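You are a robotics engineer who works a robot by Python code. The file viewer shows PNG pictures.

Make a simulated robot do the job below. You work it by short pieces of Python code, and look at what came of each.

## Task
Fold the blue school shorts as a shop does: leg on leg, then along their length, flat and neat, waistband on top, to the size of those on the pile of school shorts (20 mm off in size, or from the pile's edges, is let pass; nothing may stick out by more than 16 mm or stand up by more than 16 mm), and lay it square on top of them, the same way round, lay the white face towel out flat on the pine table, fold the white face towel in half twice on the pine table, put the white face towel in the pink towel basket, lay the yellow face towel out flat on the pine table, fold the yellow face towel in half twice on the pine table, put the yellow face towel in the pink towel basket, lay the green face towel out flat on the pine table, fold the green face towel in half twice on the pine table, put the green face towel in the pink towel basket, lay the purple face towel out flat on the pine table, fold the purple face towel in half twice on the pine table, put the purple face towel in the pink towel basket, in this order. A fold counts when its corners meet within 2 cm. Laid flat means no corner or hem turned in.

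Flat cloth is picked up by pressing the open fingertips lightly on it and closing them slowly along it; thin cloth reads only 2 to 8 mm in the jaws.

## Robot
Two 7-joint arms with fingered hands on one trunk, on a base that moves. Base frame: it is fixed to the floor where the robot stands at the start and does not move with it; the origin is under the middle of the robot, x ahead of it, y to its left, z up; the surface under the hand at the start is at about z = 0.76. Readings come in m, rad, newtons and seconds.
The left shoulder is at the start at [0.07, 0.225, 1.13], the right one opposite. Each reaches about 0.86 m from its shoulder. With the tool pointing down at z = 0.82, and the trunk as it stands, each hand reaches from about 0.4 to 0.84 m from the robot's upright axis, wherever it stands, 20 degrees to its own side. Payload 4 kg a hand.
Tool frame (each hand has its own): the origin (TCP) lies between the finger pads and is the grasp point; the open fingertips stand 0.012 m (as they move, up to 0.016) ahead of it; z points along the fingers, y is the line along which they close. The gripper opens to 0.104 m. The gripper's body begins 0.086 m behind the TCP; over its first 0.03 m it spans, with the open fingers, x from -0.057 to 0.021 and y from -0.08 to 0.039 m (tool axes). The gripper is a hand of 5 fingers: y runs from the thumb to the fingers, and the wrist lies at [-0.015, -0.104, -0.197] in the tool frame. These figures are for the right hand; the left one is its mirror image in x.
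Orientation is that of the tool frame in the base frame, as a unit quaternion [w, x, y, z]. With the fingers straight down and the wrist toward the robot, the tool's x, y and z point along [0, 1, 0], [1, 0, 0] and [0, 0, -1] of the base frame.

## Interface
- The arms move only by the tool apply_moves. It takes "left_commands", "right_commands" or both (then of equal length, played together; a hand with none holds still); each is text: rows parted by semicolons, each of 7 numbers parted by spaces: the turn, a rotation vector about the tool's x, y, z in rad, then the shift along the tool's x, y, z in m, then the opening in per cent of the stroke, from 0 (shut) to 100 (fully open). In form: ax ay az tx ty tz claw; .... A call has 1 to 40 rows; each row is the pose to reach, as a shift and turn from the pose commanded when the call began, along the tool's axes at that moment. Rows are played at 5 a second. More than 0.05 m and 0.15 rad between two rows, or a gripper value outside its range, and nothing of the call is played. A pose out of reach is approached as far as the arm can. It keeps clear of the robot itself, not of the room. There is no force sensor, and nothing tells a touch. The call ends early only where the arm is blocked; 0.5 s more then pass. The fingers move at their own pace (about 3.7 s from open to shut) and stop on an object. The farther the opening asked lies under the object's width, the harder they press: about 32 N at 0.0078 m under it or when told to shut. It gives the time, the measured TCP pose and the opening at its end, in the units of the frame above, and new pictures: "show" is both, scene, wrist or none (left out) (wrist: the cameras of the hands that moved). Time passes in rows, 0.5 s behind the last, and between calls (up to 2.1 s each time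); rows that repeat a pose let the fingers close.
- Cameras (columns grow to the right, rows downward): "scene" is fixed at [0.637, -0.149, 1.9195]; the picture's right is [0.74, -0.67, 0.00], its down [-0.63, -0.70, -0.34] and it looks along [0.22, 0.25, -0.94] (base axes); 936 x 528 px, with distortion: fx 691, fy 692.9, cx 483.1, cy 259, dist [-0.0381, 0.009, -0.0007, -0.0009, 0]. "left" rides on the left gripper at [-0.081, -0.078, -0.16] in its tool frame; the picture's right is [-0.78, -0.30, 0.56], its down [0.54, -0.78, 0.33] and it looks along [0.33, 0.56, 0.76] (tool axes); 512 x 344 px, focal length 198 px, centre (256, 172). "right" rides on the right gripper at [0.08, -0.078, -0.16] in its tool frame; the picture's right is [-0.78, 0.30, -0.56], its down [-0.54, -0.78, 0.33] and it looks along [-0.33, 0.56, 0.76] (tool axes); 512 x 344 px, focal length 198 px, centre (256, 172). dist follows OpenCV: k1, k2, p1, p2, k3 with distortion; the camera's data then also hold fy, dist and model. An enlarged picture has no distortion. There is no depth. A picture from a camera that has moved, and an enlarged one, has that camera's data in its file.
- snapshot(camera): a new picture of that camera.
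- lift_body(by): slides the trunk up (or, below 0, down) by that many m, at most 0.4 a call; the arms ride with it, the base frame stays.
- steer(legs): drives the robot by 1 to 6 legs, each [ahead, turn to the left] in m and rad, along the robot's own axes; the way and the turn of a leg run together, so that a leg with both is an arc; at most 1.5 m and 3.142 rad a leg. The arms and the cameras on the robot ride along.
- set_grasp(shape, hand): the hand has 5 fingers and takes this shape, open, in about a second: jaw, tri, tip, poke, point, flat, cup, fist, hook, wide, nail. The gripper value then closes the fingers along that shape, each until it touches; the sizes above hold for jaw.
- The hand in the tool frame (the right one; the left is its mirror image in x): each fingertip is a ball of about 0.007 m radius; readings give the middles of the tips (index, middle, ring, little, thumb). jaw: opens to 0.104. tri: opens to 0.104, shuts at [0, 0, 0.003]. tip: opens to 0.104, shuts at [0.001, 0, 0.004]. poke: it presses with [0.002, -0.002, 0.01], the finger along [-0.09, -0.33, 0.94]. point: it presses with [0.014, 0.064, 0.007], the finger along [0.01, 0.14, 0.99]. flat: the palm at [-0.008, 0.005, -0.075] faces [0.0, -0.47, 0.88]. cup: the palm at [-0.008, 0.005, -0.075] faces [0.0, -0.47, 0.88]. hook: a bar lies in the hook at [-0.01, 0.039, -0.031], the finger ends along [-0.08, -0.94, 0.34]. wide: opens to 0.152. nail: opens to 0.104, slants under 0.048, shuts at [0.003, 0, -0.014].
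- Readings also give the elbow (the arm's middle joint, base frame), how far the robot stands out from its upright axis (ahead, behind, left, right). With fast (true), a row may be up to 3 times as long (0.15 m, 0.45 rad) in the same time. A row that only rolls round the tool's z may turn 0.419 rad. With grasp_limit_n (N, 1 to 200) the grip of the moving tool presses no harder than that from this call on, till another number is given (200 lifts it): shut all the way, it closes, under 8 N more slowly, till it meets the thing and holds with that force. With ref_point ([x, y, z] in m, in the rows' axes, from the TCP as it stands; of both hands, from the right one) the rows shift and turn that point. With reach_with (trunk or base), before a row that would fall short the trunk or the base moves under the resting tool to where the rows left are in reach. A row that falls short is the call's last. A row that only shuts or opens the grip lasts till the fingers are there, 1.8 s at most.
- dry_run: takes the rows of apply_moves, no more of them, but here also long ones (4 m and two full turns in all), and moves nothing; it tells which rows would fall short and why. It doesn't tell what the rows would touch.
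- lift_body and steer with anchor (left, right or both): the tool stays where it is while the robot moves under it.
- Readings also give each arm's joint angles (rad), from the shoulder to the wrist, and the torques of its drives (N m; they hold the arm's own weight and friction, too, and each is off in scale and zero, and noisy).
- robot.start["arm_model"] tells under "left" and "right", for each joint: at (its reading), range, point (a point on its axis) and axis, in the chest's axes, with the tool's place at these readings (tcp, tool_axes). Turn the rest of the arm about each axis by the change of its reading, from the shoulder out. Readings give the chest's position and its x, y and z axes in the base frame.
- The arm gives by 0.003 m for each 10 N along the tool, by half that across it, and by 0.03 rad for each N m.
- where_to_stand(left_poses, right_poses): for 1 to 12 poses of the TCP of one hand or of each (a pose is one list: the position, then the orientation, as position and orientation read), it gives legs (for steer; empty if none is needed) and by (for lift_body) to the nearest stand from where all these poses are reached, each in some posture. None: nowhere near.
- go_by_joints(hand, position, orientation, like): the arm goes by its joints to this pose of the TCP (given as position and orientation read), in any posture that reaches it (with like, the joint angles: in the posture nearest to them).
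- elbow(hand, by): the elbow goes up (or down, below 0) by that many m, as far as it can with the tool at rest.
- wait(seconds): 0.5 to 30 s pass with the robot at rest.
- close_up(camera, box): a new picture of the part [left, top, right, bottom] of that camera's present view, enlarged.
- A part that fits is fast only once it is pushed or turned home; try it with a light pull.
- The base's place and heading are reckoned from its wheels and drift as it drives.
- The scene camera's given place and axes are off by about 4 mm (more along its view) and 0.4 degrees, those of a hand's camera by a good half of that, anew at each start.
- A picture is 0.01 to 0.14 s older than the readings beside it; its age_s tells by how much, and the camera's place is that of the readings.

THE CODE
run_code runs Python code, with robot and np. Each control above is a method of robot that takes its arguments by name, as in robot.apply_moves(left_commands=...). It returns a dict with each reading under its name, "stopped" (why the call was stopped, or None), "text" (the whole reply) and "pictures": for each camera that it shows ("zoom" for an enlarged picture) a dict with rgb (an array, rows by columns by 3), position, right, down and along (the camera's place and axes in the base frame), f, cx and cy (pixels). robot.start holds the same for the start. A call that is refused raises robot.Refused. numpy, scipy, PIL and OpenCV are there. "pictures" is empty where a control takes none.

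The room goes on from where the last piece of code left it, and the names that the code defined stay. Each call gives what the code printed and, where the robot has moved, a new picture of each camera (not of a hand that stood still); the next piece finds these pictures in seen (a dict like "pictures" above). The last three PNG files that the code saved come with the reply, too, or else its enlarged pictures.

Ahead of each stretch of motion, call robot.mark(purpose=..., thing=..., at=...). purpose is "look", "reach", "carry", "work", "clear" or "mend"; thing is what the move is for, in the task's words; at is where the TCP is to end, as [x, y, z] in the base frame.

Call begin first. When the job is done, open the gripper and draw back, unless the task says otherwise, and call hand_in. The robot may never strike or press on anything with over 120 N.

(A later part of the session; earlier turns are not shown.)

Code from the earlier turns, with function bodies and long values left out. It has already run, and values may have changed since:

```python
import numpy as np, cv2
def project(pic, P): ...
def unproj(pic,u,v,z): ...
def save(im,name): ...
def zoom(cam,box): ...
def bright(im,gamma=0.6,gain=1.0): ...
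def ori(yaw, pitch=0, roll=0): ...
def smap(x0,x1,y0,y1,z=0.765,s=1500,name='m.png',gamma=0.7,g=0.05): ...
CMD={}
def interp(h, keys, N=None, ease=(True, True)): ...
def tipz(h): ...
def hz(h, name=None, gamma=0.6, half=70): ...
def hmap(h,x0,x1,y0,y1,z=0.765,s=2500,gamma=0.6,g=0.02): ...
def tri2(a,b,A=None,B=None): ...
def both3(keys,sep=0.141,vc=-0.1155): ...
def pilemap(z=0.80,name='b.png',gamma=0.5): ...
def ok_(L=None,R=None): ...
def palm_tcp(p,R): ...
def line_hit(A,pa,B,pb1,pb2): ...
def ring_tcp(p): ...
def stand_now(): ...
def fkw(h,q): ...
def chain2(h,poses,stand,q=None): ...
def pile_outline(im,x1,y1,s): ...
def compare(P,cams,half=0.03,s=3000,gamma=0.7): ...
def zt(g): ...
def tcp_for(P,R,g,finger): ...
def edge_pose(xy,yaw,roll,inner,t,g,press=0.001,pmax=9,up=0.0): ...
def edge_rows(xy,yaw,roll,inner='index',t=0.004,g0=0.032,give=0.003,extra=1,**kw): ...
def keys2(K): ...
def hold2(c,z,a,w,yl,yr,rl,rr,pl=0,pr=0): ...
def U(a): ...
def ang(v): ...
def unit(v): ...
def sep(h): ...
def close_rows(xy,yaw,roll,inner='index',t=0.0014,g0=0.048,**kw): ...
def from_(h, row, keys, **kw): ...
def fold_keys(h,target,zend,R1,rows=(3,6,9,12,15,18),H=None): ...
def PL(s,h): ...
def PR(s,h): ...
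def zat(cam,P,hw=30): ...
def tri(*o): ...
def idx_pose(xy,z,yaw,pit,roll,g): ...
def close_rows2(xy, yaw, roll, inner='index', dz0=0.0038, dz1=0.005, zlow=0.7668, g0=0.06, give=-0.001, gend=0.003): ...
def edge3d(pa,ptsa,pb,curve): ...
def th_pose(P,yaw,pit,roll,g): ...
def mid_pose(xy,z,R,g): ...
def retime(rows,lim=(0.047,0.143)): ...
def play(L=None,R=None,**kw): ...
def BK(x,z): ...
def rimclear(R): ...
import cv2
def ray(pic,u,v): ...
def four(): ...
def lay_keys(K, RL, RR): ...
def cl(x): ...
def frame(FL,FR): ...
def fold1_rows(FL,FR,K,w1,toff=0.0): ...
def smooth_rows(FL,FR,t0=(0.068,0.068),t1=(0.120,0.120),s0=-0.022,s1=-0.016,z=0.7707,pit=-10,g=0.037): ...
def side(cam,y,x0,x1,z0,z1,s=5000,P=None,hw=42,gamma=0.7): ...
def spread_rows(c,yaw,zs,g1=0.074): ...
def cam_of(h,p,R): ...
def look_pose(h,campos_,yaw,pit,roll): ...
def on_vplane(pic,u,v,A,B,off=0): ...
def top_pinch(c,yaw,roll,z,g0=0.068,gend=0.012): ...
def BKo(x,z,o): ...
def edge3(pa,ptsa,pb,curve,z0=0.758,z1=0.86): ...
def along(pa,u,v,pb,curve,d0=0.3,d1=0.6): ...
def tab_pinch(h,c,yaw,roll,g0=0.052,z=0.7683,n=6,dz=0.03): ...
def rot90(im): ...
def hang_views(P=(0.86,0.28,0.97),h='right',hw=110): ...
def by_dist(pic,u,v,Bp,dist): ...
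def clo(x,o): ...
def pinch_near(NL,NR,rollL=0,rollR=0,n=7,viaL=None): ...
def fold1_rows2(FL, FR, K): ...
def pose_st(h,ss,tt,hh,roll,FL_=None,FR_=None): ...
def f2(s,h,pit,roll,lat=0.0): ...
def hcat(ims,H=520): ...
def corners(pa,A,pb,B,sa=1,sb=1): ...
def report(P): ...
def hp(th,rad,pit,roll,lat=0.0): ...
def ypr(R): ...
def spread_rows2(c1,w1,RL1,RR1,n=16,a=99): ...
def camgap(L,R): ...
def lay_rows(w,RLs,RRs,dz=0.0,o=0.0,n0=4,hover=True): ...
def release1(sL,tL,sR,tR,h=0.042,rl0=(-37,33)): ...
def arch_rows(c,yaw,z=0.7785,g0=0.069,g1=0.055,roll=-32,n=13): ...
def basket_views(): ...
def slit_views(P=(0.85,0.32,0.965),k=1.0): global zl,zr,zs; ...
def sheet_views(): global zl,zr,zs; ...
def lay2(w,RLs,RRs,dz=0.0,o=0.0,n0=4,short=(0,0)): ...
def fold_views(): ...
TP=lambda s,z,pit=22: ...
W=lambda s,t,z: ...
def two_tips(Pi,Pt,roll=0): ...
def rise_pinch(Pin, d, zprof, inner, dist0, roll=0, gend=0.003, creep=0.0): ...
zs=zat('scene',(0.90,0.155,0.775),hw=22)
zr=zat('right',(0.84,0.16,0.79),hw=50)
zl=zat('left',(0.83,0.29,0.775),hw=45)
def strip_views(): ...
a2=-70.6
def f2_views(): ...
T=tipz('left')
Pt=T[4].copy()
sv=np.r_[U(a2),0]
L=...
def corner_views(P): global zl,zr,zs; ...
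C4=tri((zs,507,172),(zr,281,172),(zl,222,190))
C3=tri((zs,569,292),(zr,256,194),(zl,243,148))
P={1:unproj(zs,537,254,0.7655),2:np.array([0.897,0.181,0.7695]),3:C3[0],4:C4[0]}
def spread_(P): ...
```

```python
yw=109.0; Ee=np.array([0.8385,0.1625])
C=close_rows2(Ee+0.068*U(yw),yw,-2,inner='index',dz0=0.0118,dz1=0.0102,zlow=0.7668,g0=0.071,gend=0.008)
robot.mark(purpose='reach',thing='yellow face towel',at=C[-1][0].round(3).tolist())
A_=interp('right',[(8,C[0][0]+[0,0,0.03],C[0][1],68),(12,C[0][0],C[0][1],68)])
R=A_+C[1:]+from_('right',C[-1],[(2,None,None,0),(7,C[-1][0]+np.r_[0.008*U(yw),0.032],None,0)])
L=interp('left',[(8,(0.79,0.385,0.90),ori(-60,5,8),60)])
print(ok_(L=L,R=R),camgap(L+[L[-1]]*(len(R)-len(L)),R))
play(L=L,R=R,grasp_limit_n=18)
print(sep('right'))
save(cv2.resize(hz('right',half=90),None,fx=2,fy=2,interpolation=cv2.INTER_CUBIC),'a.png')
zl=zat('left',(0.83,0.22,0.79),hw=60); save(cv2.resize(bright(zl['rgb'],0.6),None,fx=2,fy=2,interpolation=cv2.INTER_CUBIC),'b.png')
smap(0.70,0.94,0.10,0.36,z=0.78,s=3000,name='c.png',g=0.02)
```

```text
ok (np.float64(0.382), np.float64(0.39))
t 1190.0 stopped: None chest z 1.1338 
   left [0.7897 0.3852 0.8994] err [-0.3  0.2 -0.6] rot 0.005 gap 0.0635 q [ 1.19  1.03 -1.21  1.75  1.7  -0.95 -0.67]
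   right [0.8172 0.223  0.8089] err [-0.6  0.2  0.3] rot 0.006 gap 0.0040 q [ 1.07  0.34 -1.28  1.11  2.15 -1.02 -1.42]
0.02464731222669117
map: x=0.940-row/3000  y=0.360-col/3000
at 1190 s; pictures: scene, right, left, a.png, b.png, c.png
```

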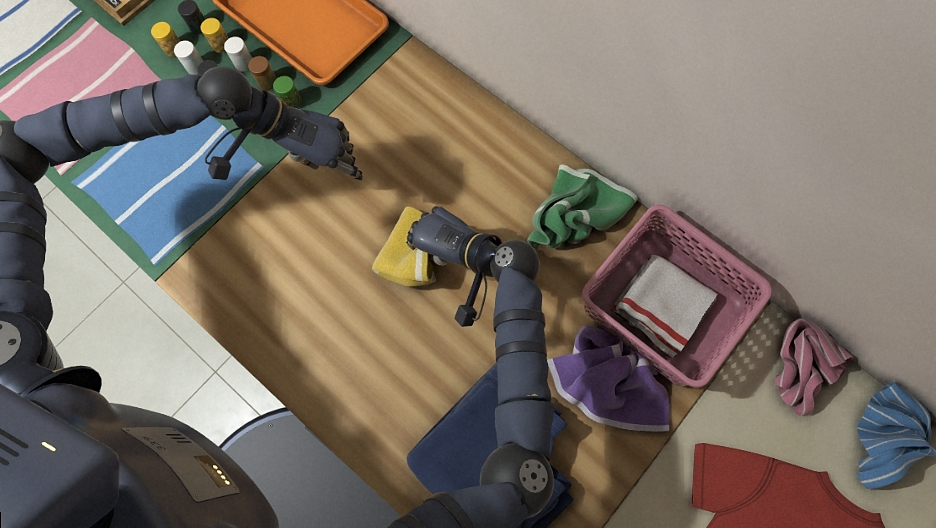

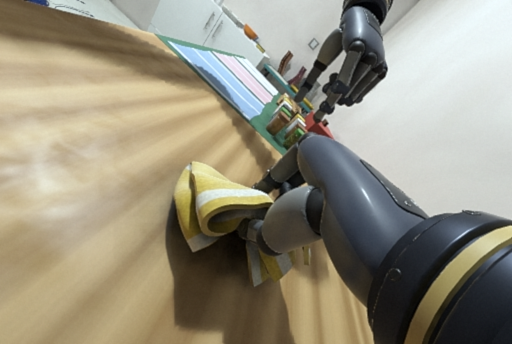

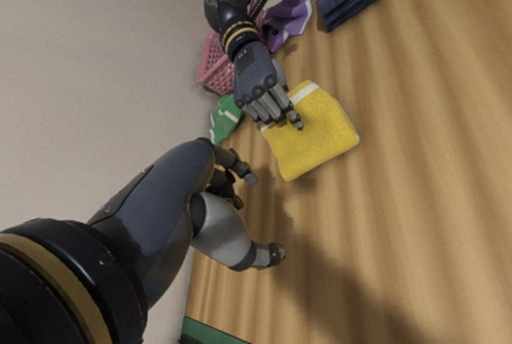

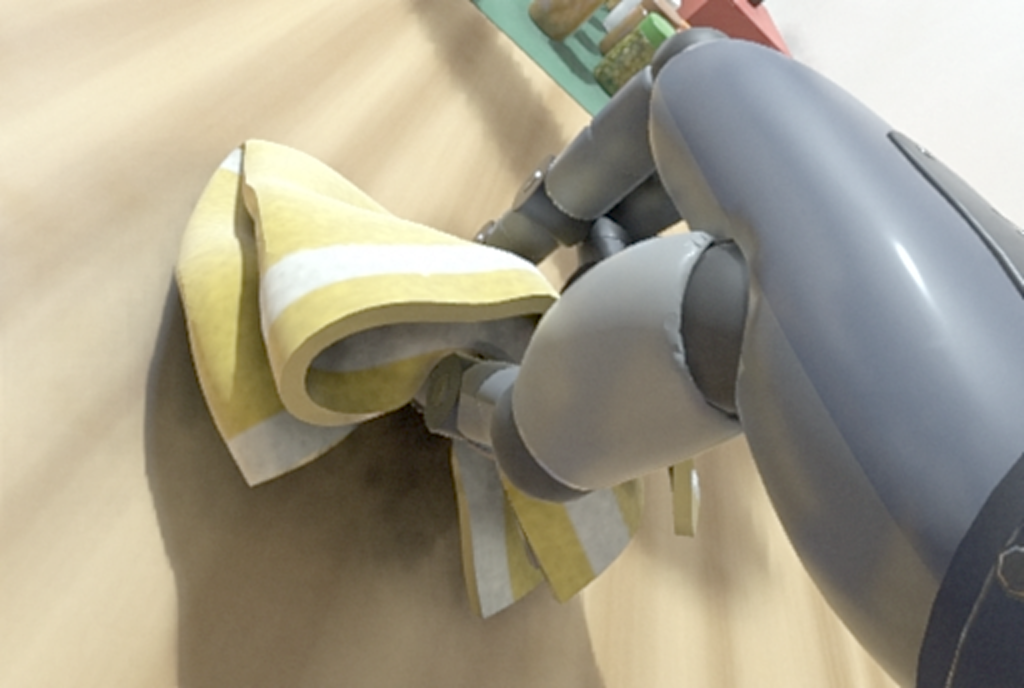

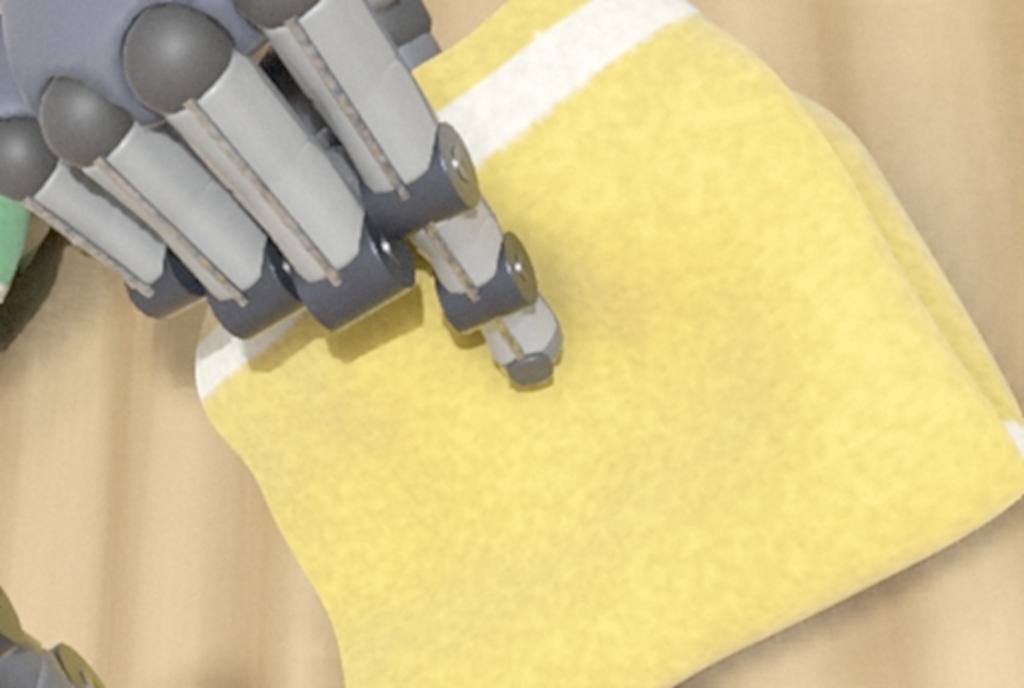

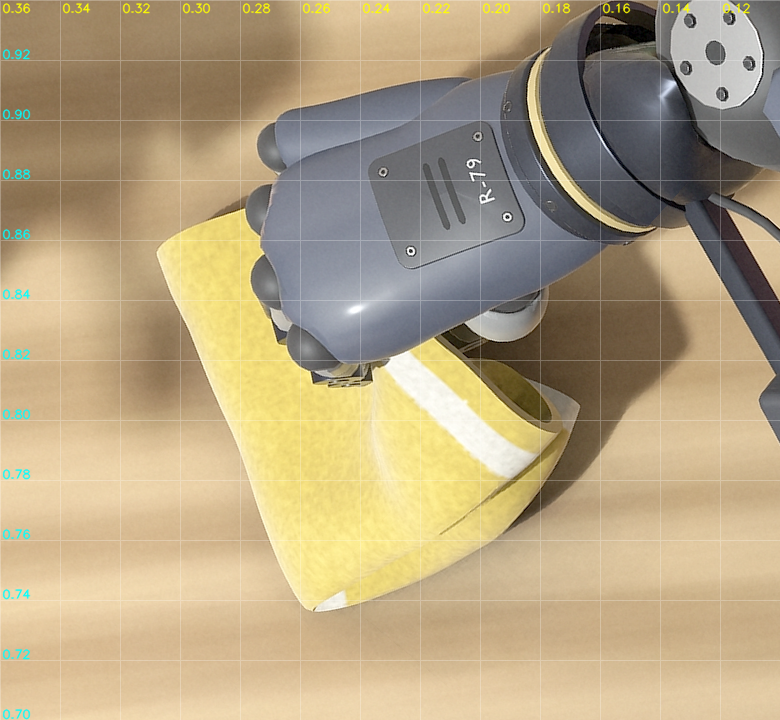

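```python
z=zoom('right',[228,225,318,290]); save(cv2.resize(bright(z['rgb'],0.45),None,fx=2,fy=2,interpolation=cv2.INTER_CUBIC),'a.png')
z=zoom('right',[175,200,265,262]); save(cv2.resize(bright(z['rgb'],0.4),None,fx=2,fy=2,interpolation=cv2.INTER_CUBIC),'b.png')
```

```text
at 1190 s; pictures: a.png, b.png
```

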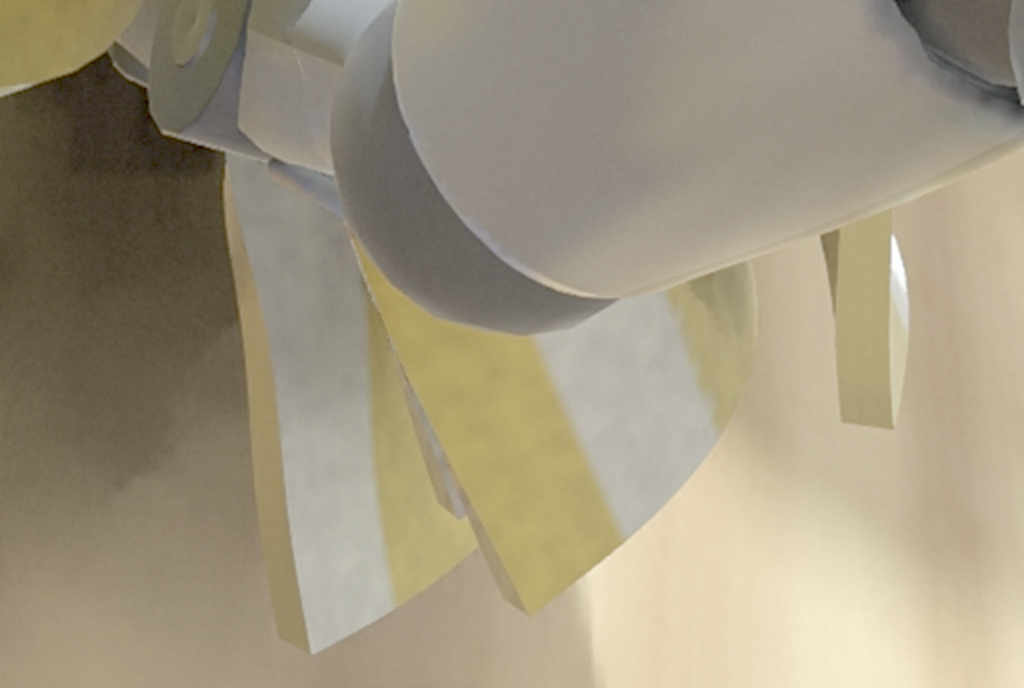

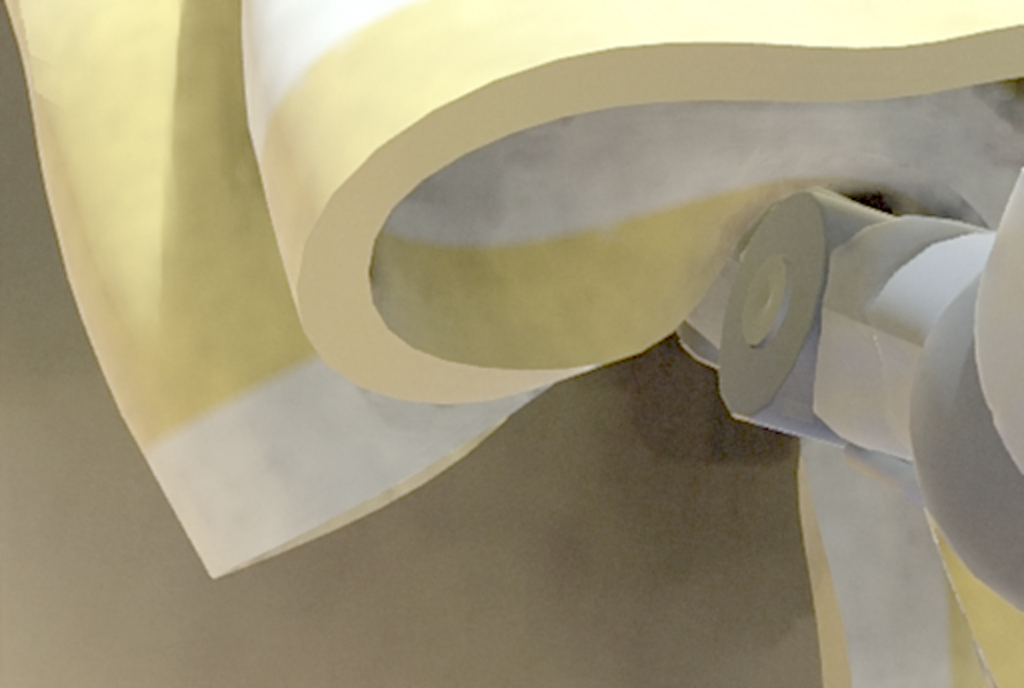

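```python
robot.mark(purpose='carry',thing='yellow face towel',at=[1.07,-0.13,0.83])
R=interp('right',[(4,(0.822,0.225,0.868),ori(104,16,-1),0),(9,(0.87,0.16,0.94),ori(76,14,0),0),(15,(0.965,0.05,0.985),ori(42,14,0),0),(21,(1.062,-0.08,0.985),ori(12,17,0),0),(27,(1.112,-0.122,0.915),ori(0,26,0),0)])
print(ok_(R=R),camgap([tuple(CMD['left'])]*len(R),R),rimclear(R[-4:]))
play(R=R,grasp_limit_n=18)
print(sep('right'))
def hang_basket(P=(1.11,-0.11,0.86)):
    global zs,zr
    zs=zat('scene',P,hw=80); zr=zat('right',P,hw=120)
    save(bright(zs['rgb'],0.7),'a.png'); save(cv2.resize(bright(zr['rgb'],0.6),None,fx=2,fy=2,interpolation=cv2.INTER_CUBIC),'b.png')
hang_basket()
```

```text
ok (np.float64(0.344), np.float64(0.554)) [0.131 0.117 0.106 0.101]
t 1196.0 stopped: None chest z 1.1316 
   right [ 1.1113 -0.1219  0.9144] err [-0.7  0.1 -0.6] rot 0.007 gap 0.0004 q [ 1.44  0.75 -1.62  1.17  0.55 -0.63  1.18]
0.023445895163119707
at 1196 s; pictures: scene, right, a.png, b.png
```

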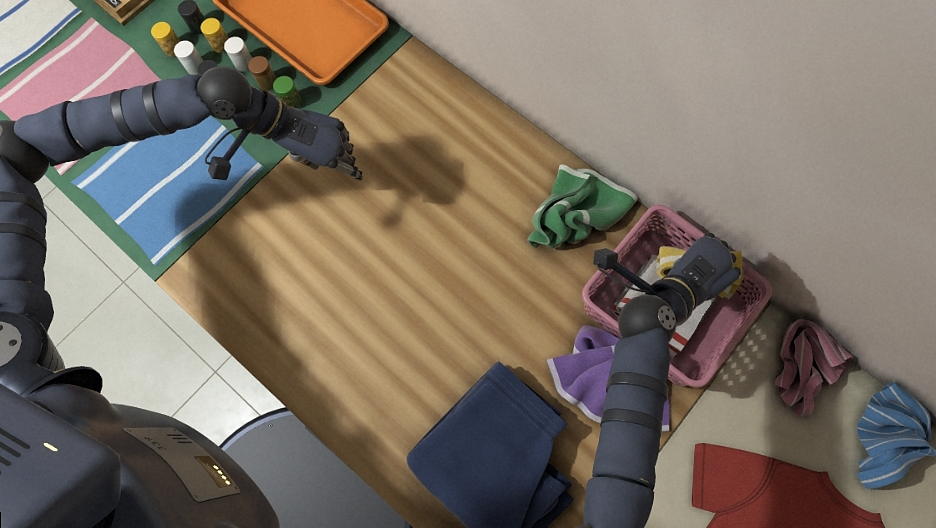

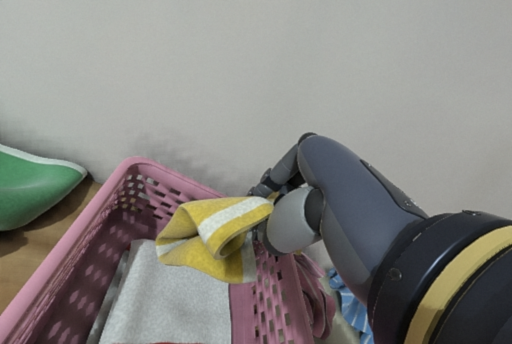

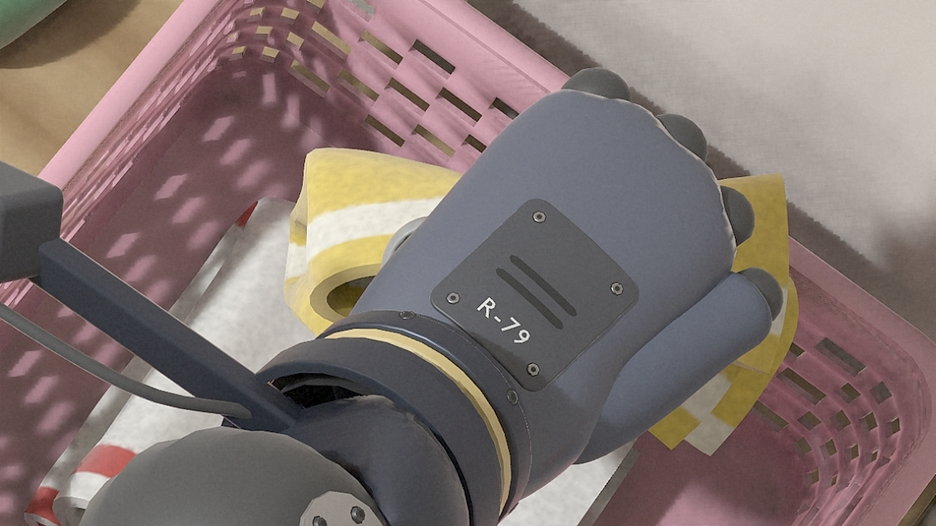

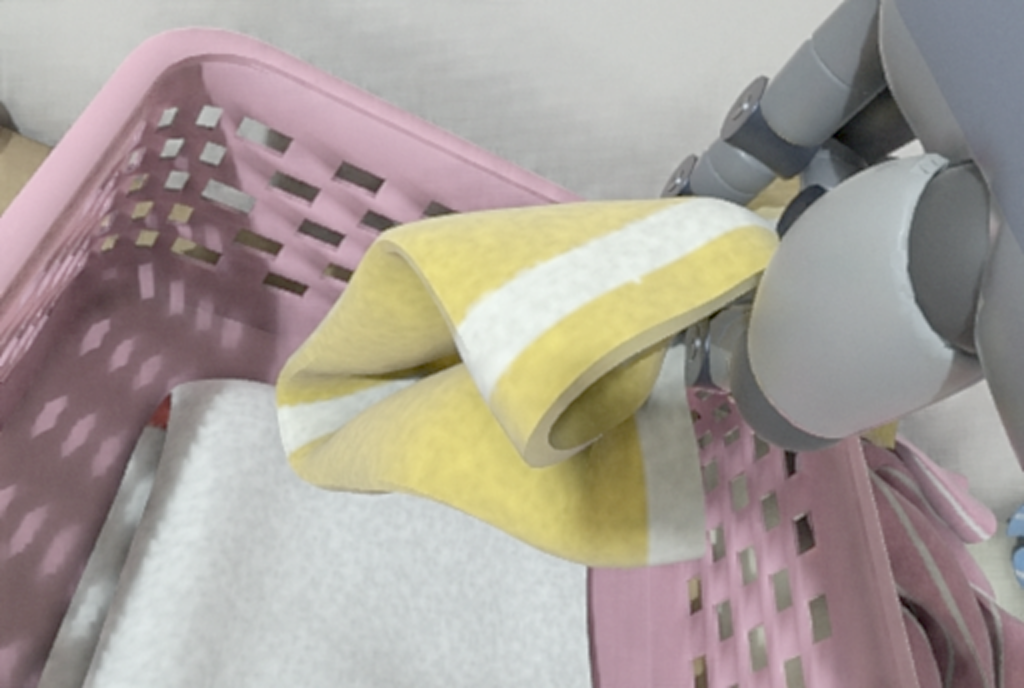

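```python
print('closed',tri((zs,290,243),(zr,140,210)))
print('bulge',tri((zs,308,152),(zr,193,121)))
for z in (0.85,0.87,0.89): print(z,unproj(zs,783,175,z).round(3),unproj(zs,712,455,z).round(3))
zl=zat('left',(1.12,-0.12,0.87),hw=40); save(cv2.resize(bright(zl['rgb'],0.6),None,fx=2,fy=2,interpolation=cv2.INTER_CUBIC),'a.png')
```

```text
closed (array([ 1.0906, -0.071 ,  0.8269]), np.float64(0.001996190508952132))
bulge (array([ 1.0828, -0.0621,  0.9012]), np.float64(0.0012967696669037025))
0.85 [ 1.201 -0.151  0.85 ] [ 1.124 -0.192  0.85 ]
0.87 [ 1.19  -0.151  0.87 ] [ 1.115 -0.192  0.87 ]
0.89 [ 1.18  -0.151  0.89 ] [ 1.105 -0.191  0.89 ]
at 1196 s; pictures: a.png
```

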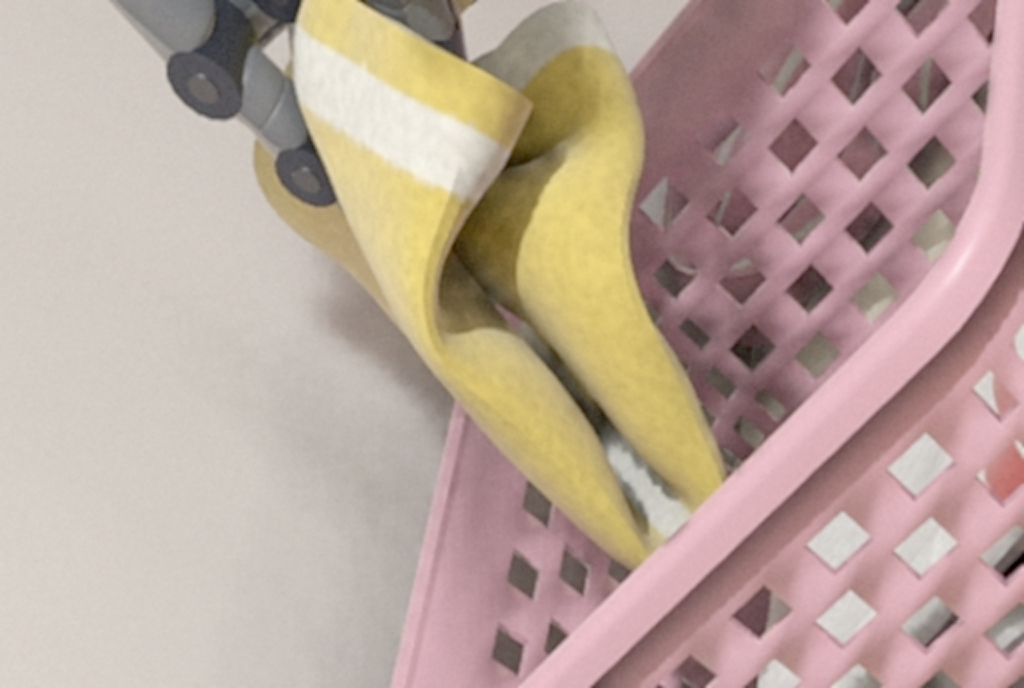

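```python
for uv in [(128,75),(130,92),(150,115),(185,140)]: print(uv,tri((zs,783,175),(zl,*uv)))
print(tri((zs,308,152),(zl,220,178)))
for z in (0.84,0.86,0.88,0.9): print(z,project(zl,np.array([unproj(zs,783,175,z)]))*2)
```

```text
(128, 75) (array([ 1.1578, -0.1521,  0.929 ]), np.float64(0.00124678992350081))
(130, 92) (array([ 1.162 , -0.1512,  0.924 ]), np.float64(0.0003507345228085282))
(150, 115) (array([ 1.167 , -0.152 ,  0.9121]), np.float64(0.0010583127176615659))
(185, 140) (array([ 1.1721, -0.1544,  0.8947]), np.float64(0.005519627146193598))
(array([ 1.0848, -0.0607,  0.8986]), np.float64(6.158160916487277e-05))
0.84 [[461.4483 527.3971]]
0.86 [[418.6166 453.1308]]
0.88 [[373.0803 374.1749]]
0.9 [[324.5749 290.071 ]]
at 1196 s; pictures: none, as the robot has not moved
```

```python
R=interp('right',[(4,(1.120,-0.116,0.878),ori(-12,32,0),0),(7,(1.122,-0.117,0.860),ori(-12,32,0),0),(10,(1.104,-0.121,0.849),ori(-12,28,0),0),(13,(1.083,-0.125,0.837),ori(-12,19,0),0),(16,(1.074,-0.126,0.825),ori(-12,14,0),0)])
print(rimclear(R))
play(R=R,grasp_limit_n=18)
basket_views()
```

```text
[0.096 0.084 0.071 0.063 0.059 0.055 0.052 0.048 0.043 0.038 0.035 0.034 0.034 0.032 0.029 0.028]
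t 1199.9 stopped: None chest z 1.133 
   right [ 1.0734 -0.1254  0.8245] err [-0.6  0.6 -0.5] rot 0.004 gap 0.0000 q [ 1.31  0.68 -1.58  1.14  0.59 -0.86  1.26]
map: x=1.210-row/2500  y=0.030-col/2500
   right tips [[1.072, -0.1222, 0.8216], [1.0566, -0.1297, 0.8795], [1.049, -0.1458, 0.8881], [1.0549, -0.1378, 0.8196]]
0.023159015523117558
at 1200 s; pictures: scene, right, a.png, b.png, c.png
```

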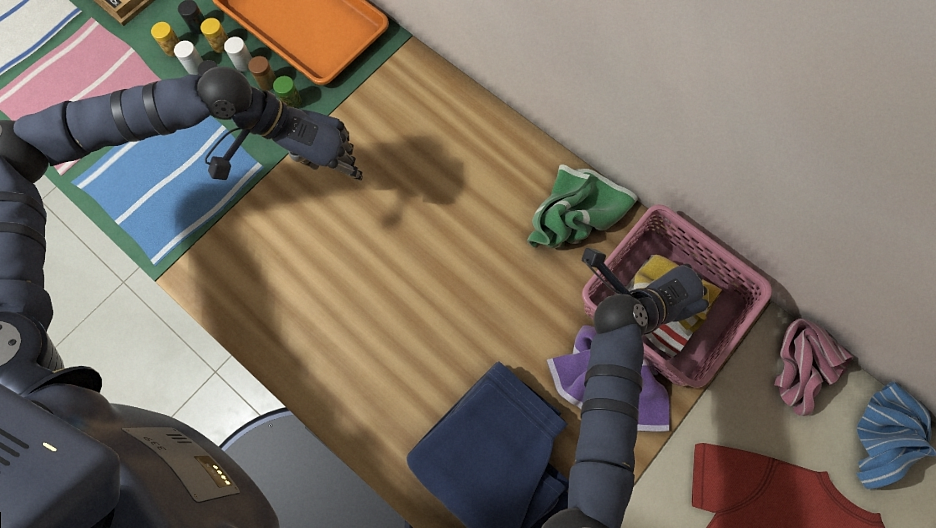

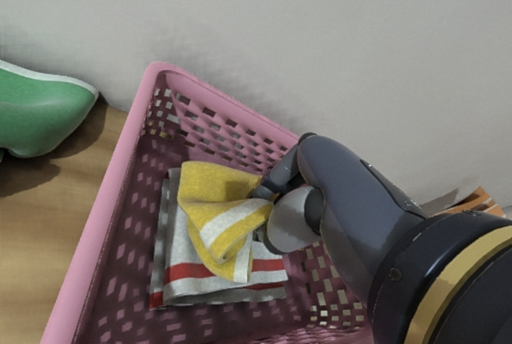

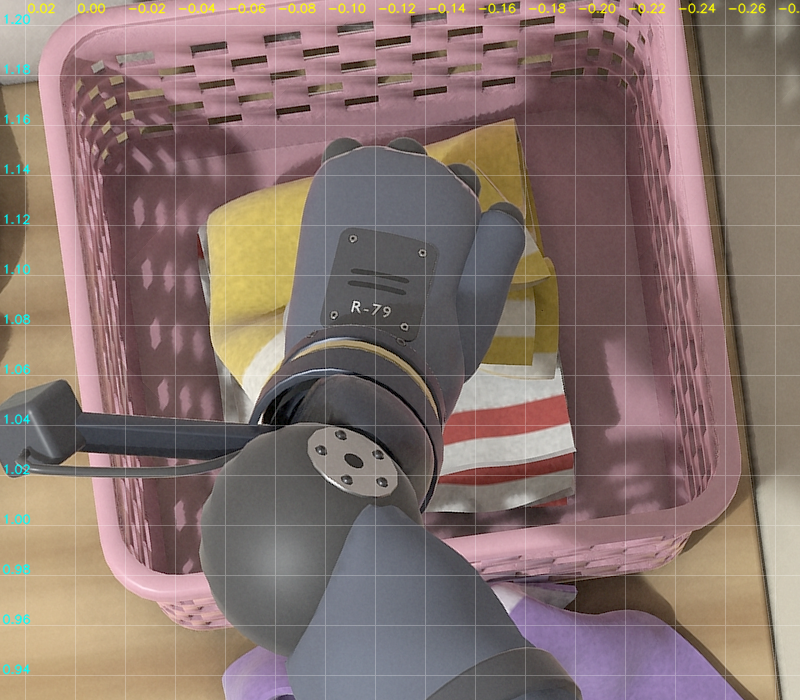

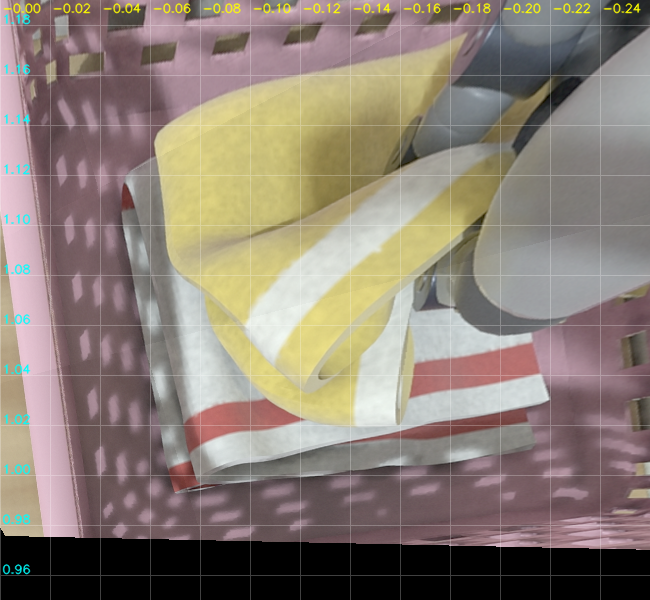

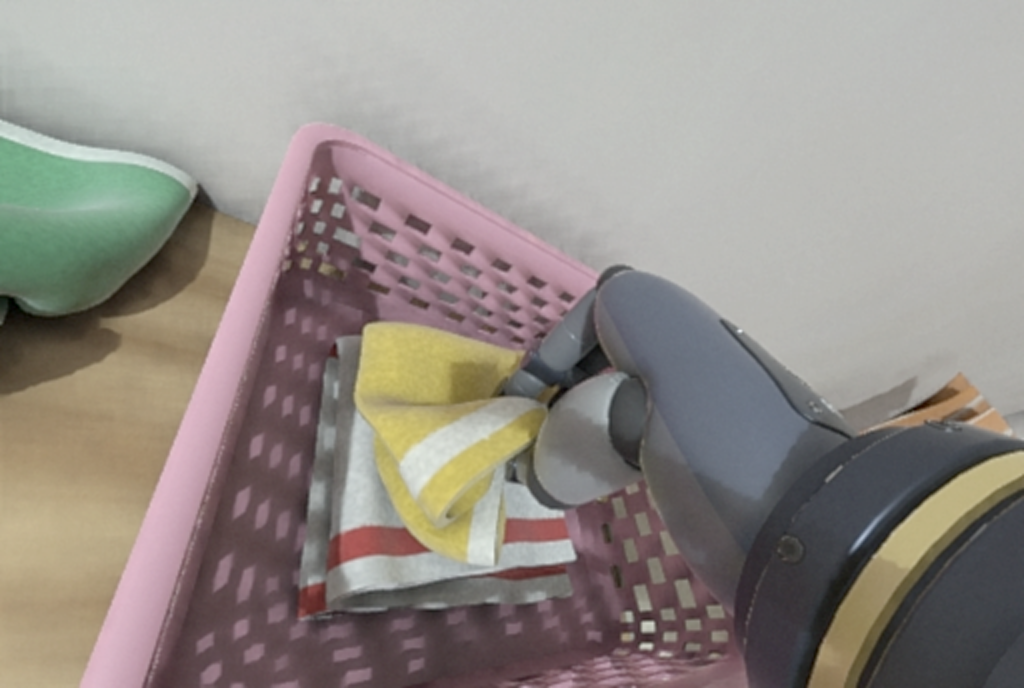

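```python
robot.mark(purpose='clear',thing='yellow face towel',at=[1.052,-0.13,0.826])
R=interp('right',[(2,(1.068,-0.127,0.823),ori(-12,14,0),0),(7,(1.066,-0.128,0.823),ori(-11,13,0),34),(14,(1.054,-0.131,0.822),ori(-3,7,0),76),(18,(1.052,-0.132,0.826),ori(1,4,0),100),(20,None,None,100)])
print(rimclear(R))
play(R=R,grasp_limit_n=18)
basket_views()
```

```text
[0.026 0.023 0.023 0.023 0.023 0.023 0.023 0.023 0.023 0.023 0.023 0.023 0.023 0.023 0.025 0.027 0.028 0.029 0.029 0.029]
t 1204.0 stopped: None chest z 1.133 
   right [ 1.0515 -0.1321  0.826 ] err [-0.5 -0.1  0. ] rot 0.003 gap 0.0986 q [ 1.35  0.74 -1.57  1.12  1.   -0.78  0.76]
map: x=1.210-row/2500  y=0.030-col/2500
   right tips [[1.1097, -0.1312, 0.8285], [1.0443, -0.1401, 0.872], [1.0405, -0.1573, 0.88], [0.993, -0.1334, 0.8197]]
0.11700068375868578
at 1204 s; pictures: scene, right, a.png, b.png, c.png
```

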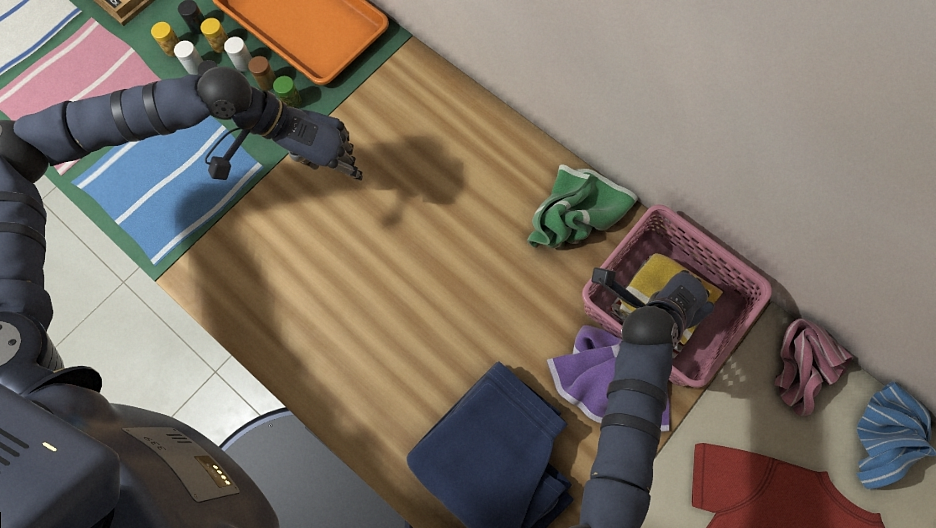

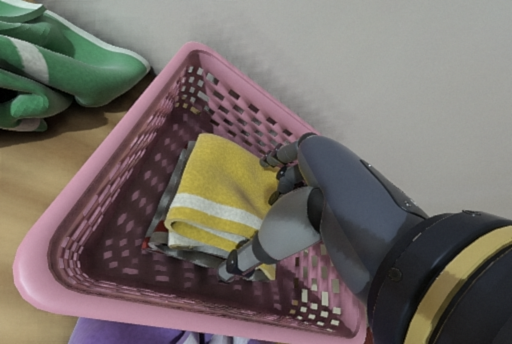

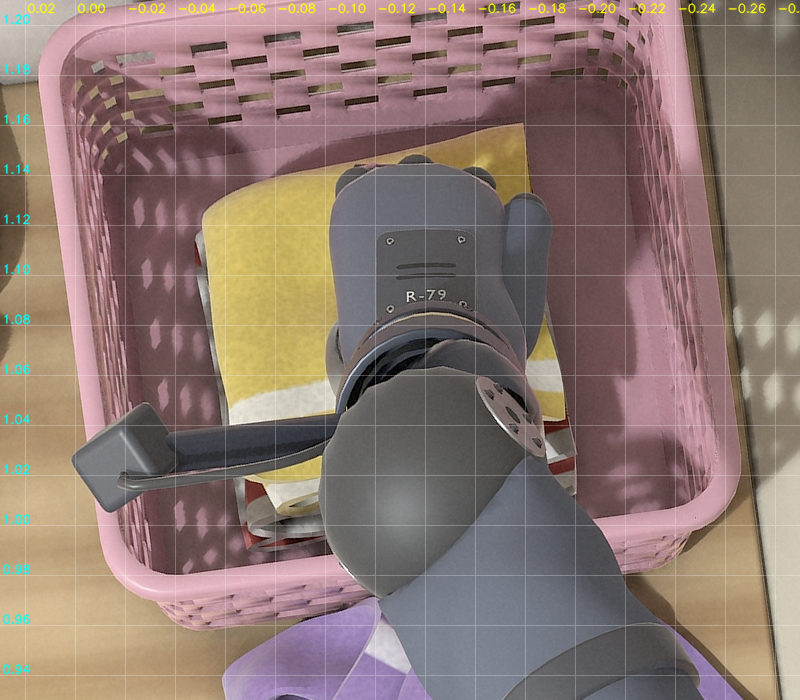

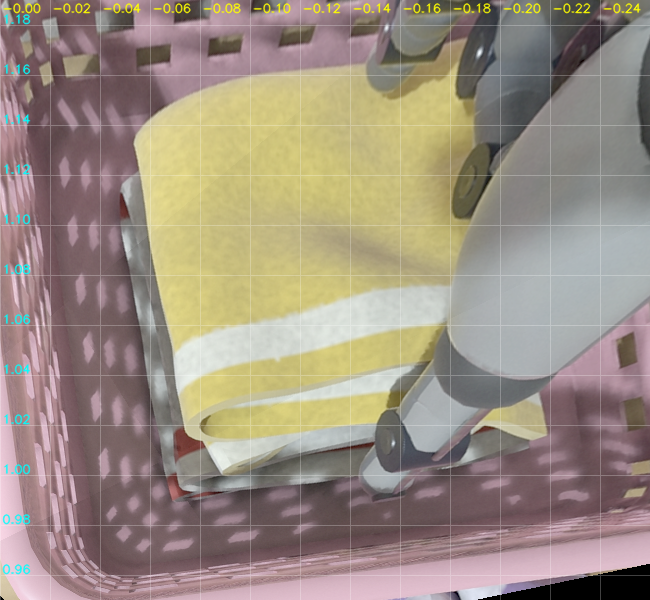

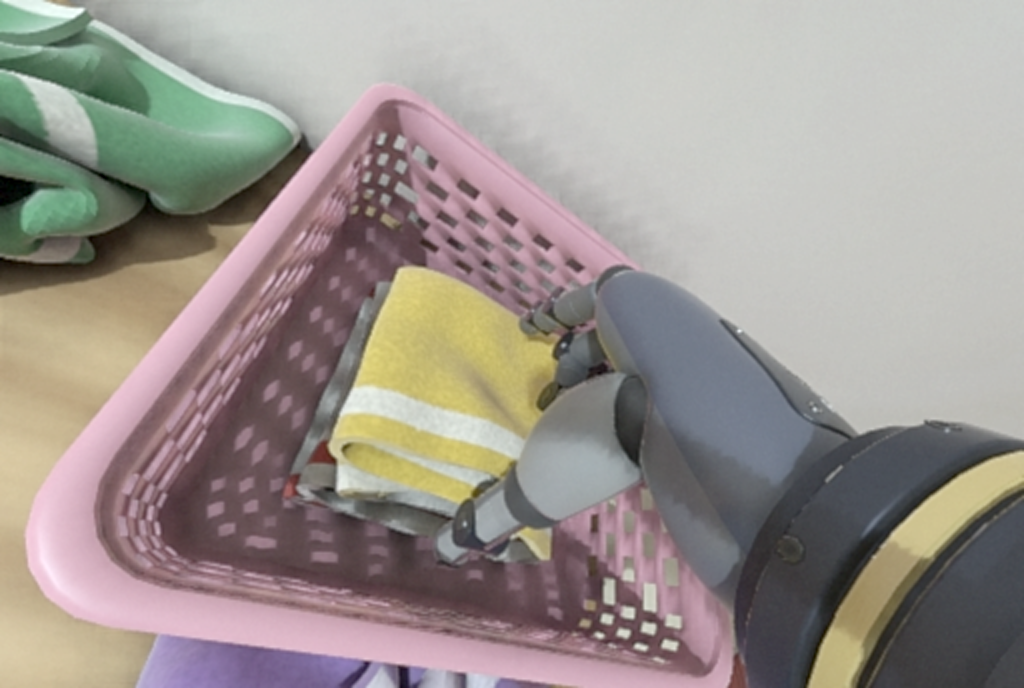

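```python
R=interp('right',[(3,(1.056,-0.128,0.862),ori(4,4,0),80),(7,(1.04,-0.085,0.905),ori(22,4,0),60)])
print(rimclear(R))
play(R=R,grasp_limit_n=12)
smap(0.96,1.18,-0.25,-0.01,z=0.795,s=3500,name='a.png',g=0.02)
save(hmap('right',0.96,1.18,-0.25,-0.01,z=0.795,s=3500),'b.png')
zr=zat('right',(1.05,-0.17,0.795),hw=50); save(cv2.resize(bright(zr['rgb'],0.6),None,fx=2,fy=2,interpolation=cv2.INTER_CUBIC),'c.png')
```

```text
[0.035 0.047 0.059 0.067 0.073 0.077 0.078]
t 1205.9 stopped: None chest z 1.133 
   right [ 1.0393 -0.0842  0.9047] err [-0.7  0.8 -0.3] rot 0.002 gap 0.0665 q [ 1.46  0.76 -1.5   1.18  1.34 -0.83  0.25]
map: x=1.180-row/3500  y=-0.010-col/3500
at 1206 s; pictures: scene, right, a.png, b.png, c.png
```

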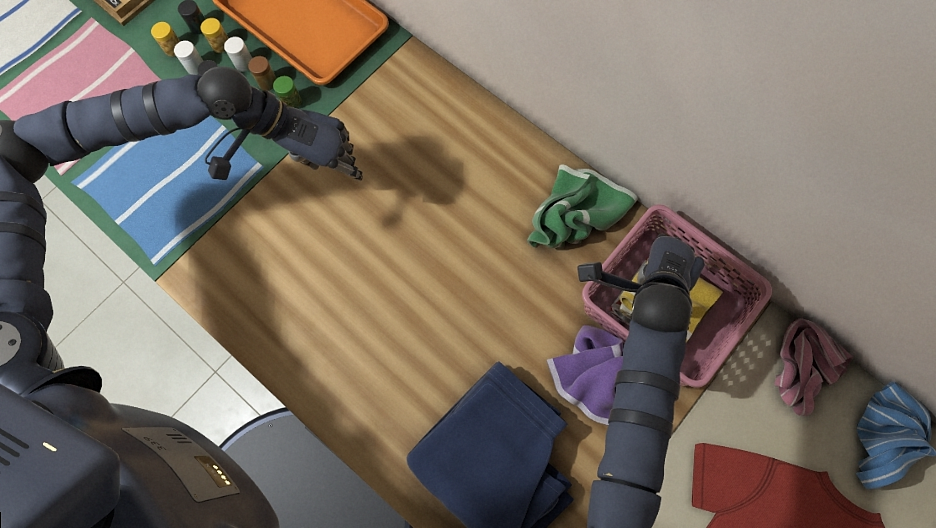

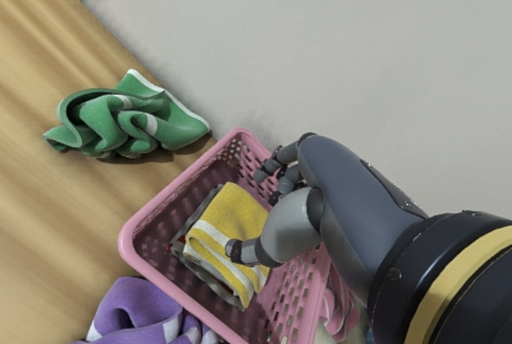

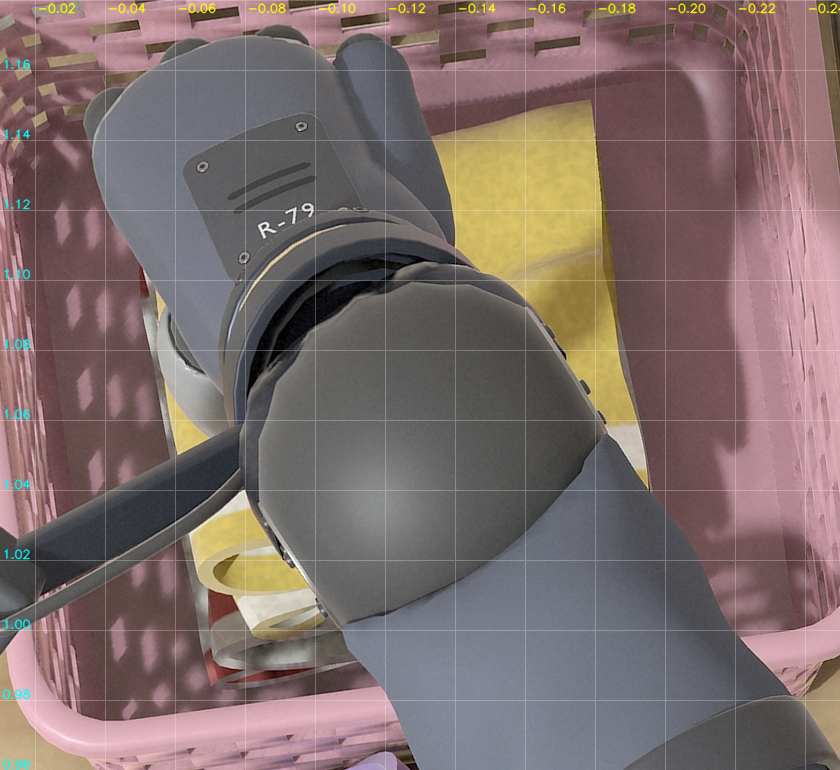

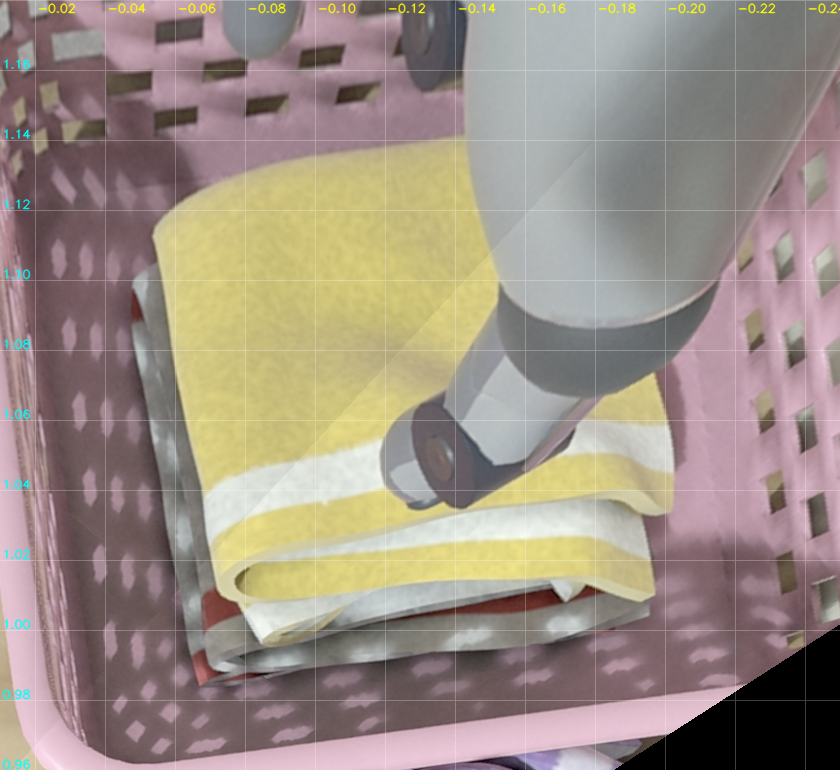

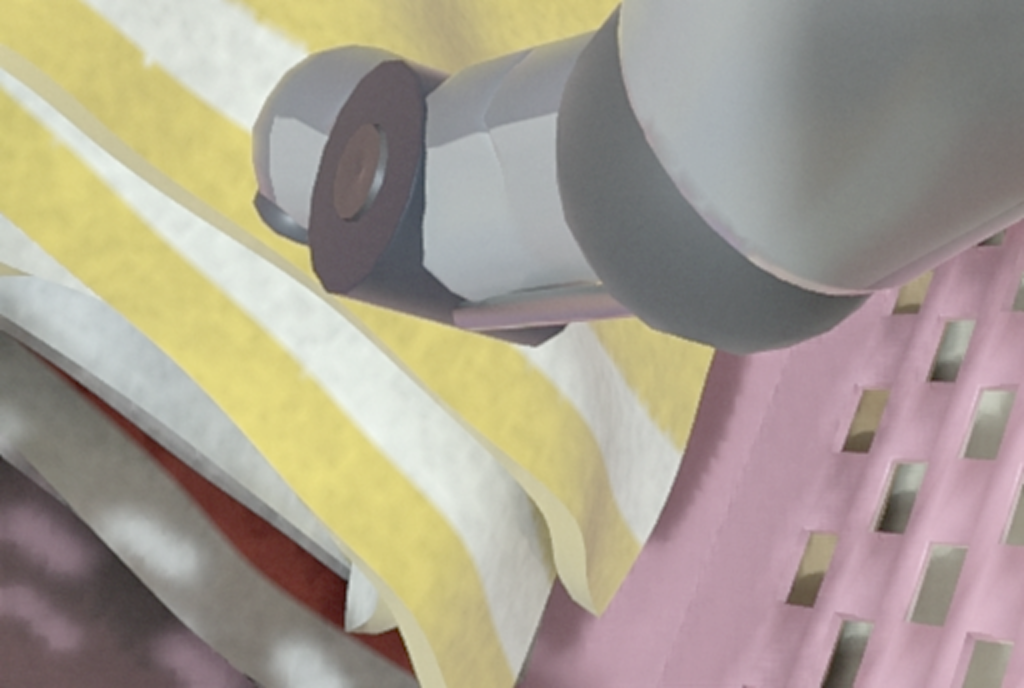

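```python
zr=zat('right',(1.012,-0.175,0.79),hw=30); save(cv2.resize(bright(zr['rgb'],0.5),None,fx=2,fy=2,interpolation=cv2.INTER_CUBIC),'a.png')
zr2=zat('right',(1.005,-0.10,0.79),hw=36); save(cv2.resize(bright(zr2['rgb'],0.5),None,fx=2,fy=2,interpolation=cv2.INTER_CUBIC),'b.png')
zs=zat('scene',(1.08,-0.18,0.79),hw=40); save(bright(zs['rgb'],0.5),'c.png')
```

```text
at 1206 s; pictures: a.png, b.png, c.png
```

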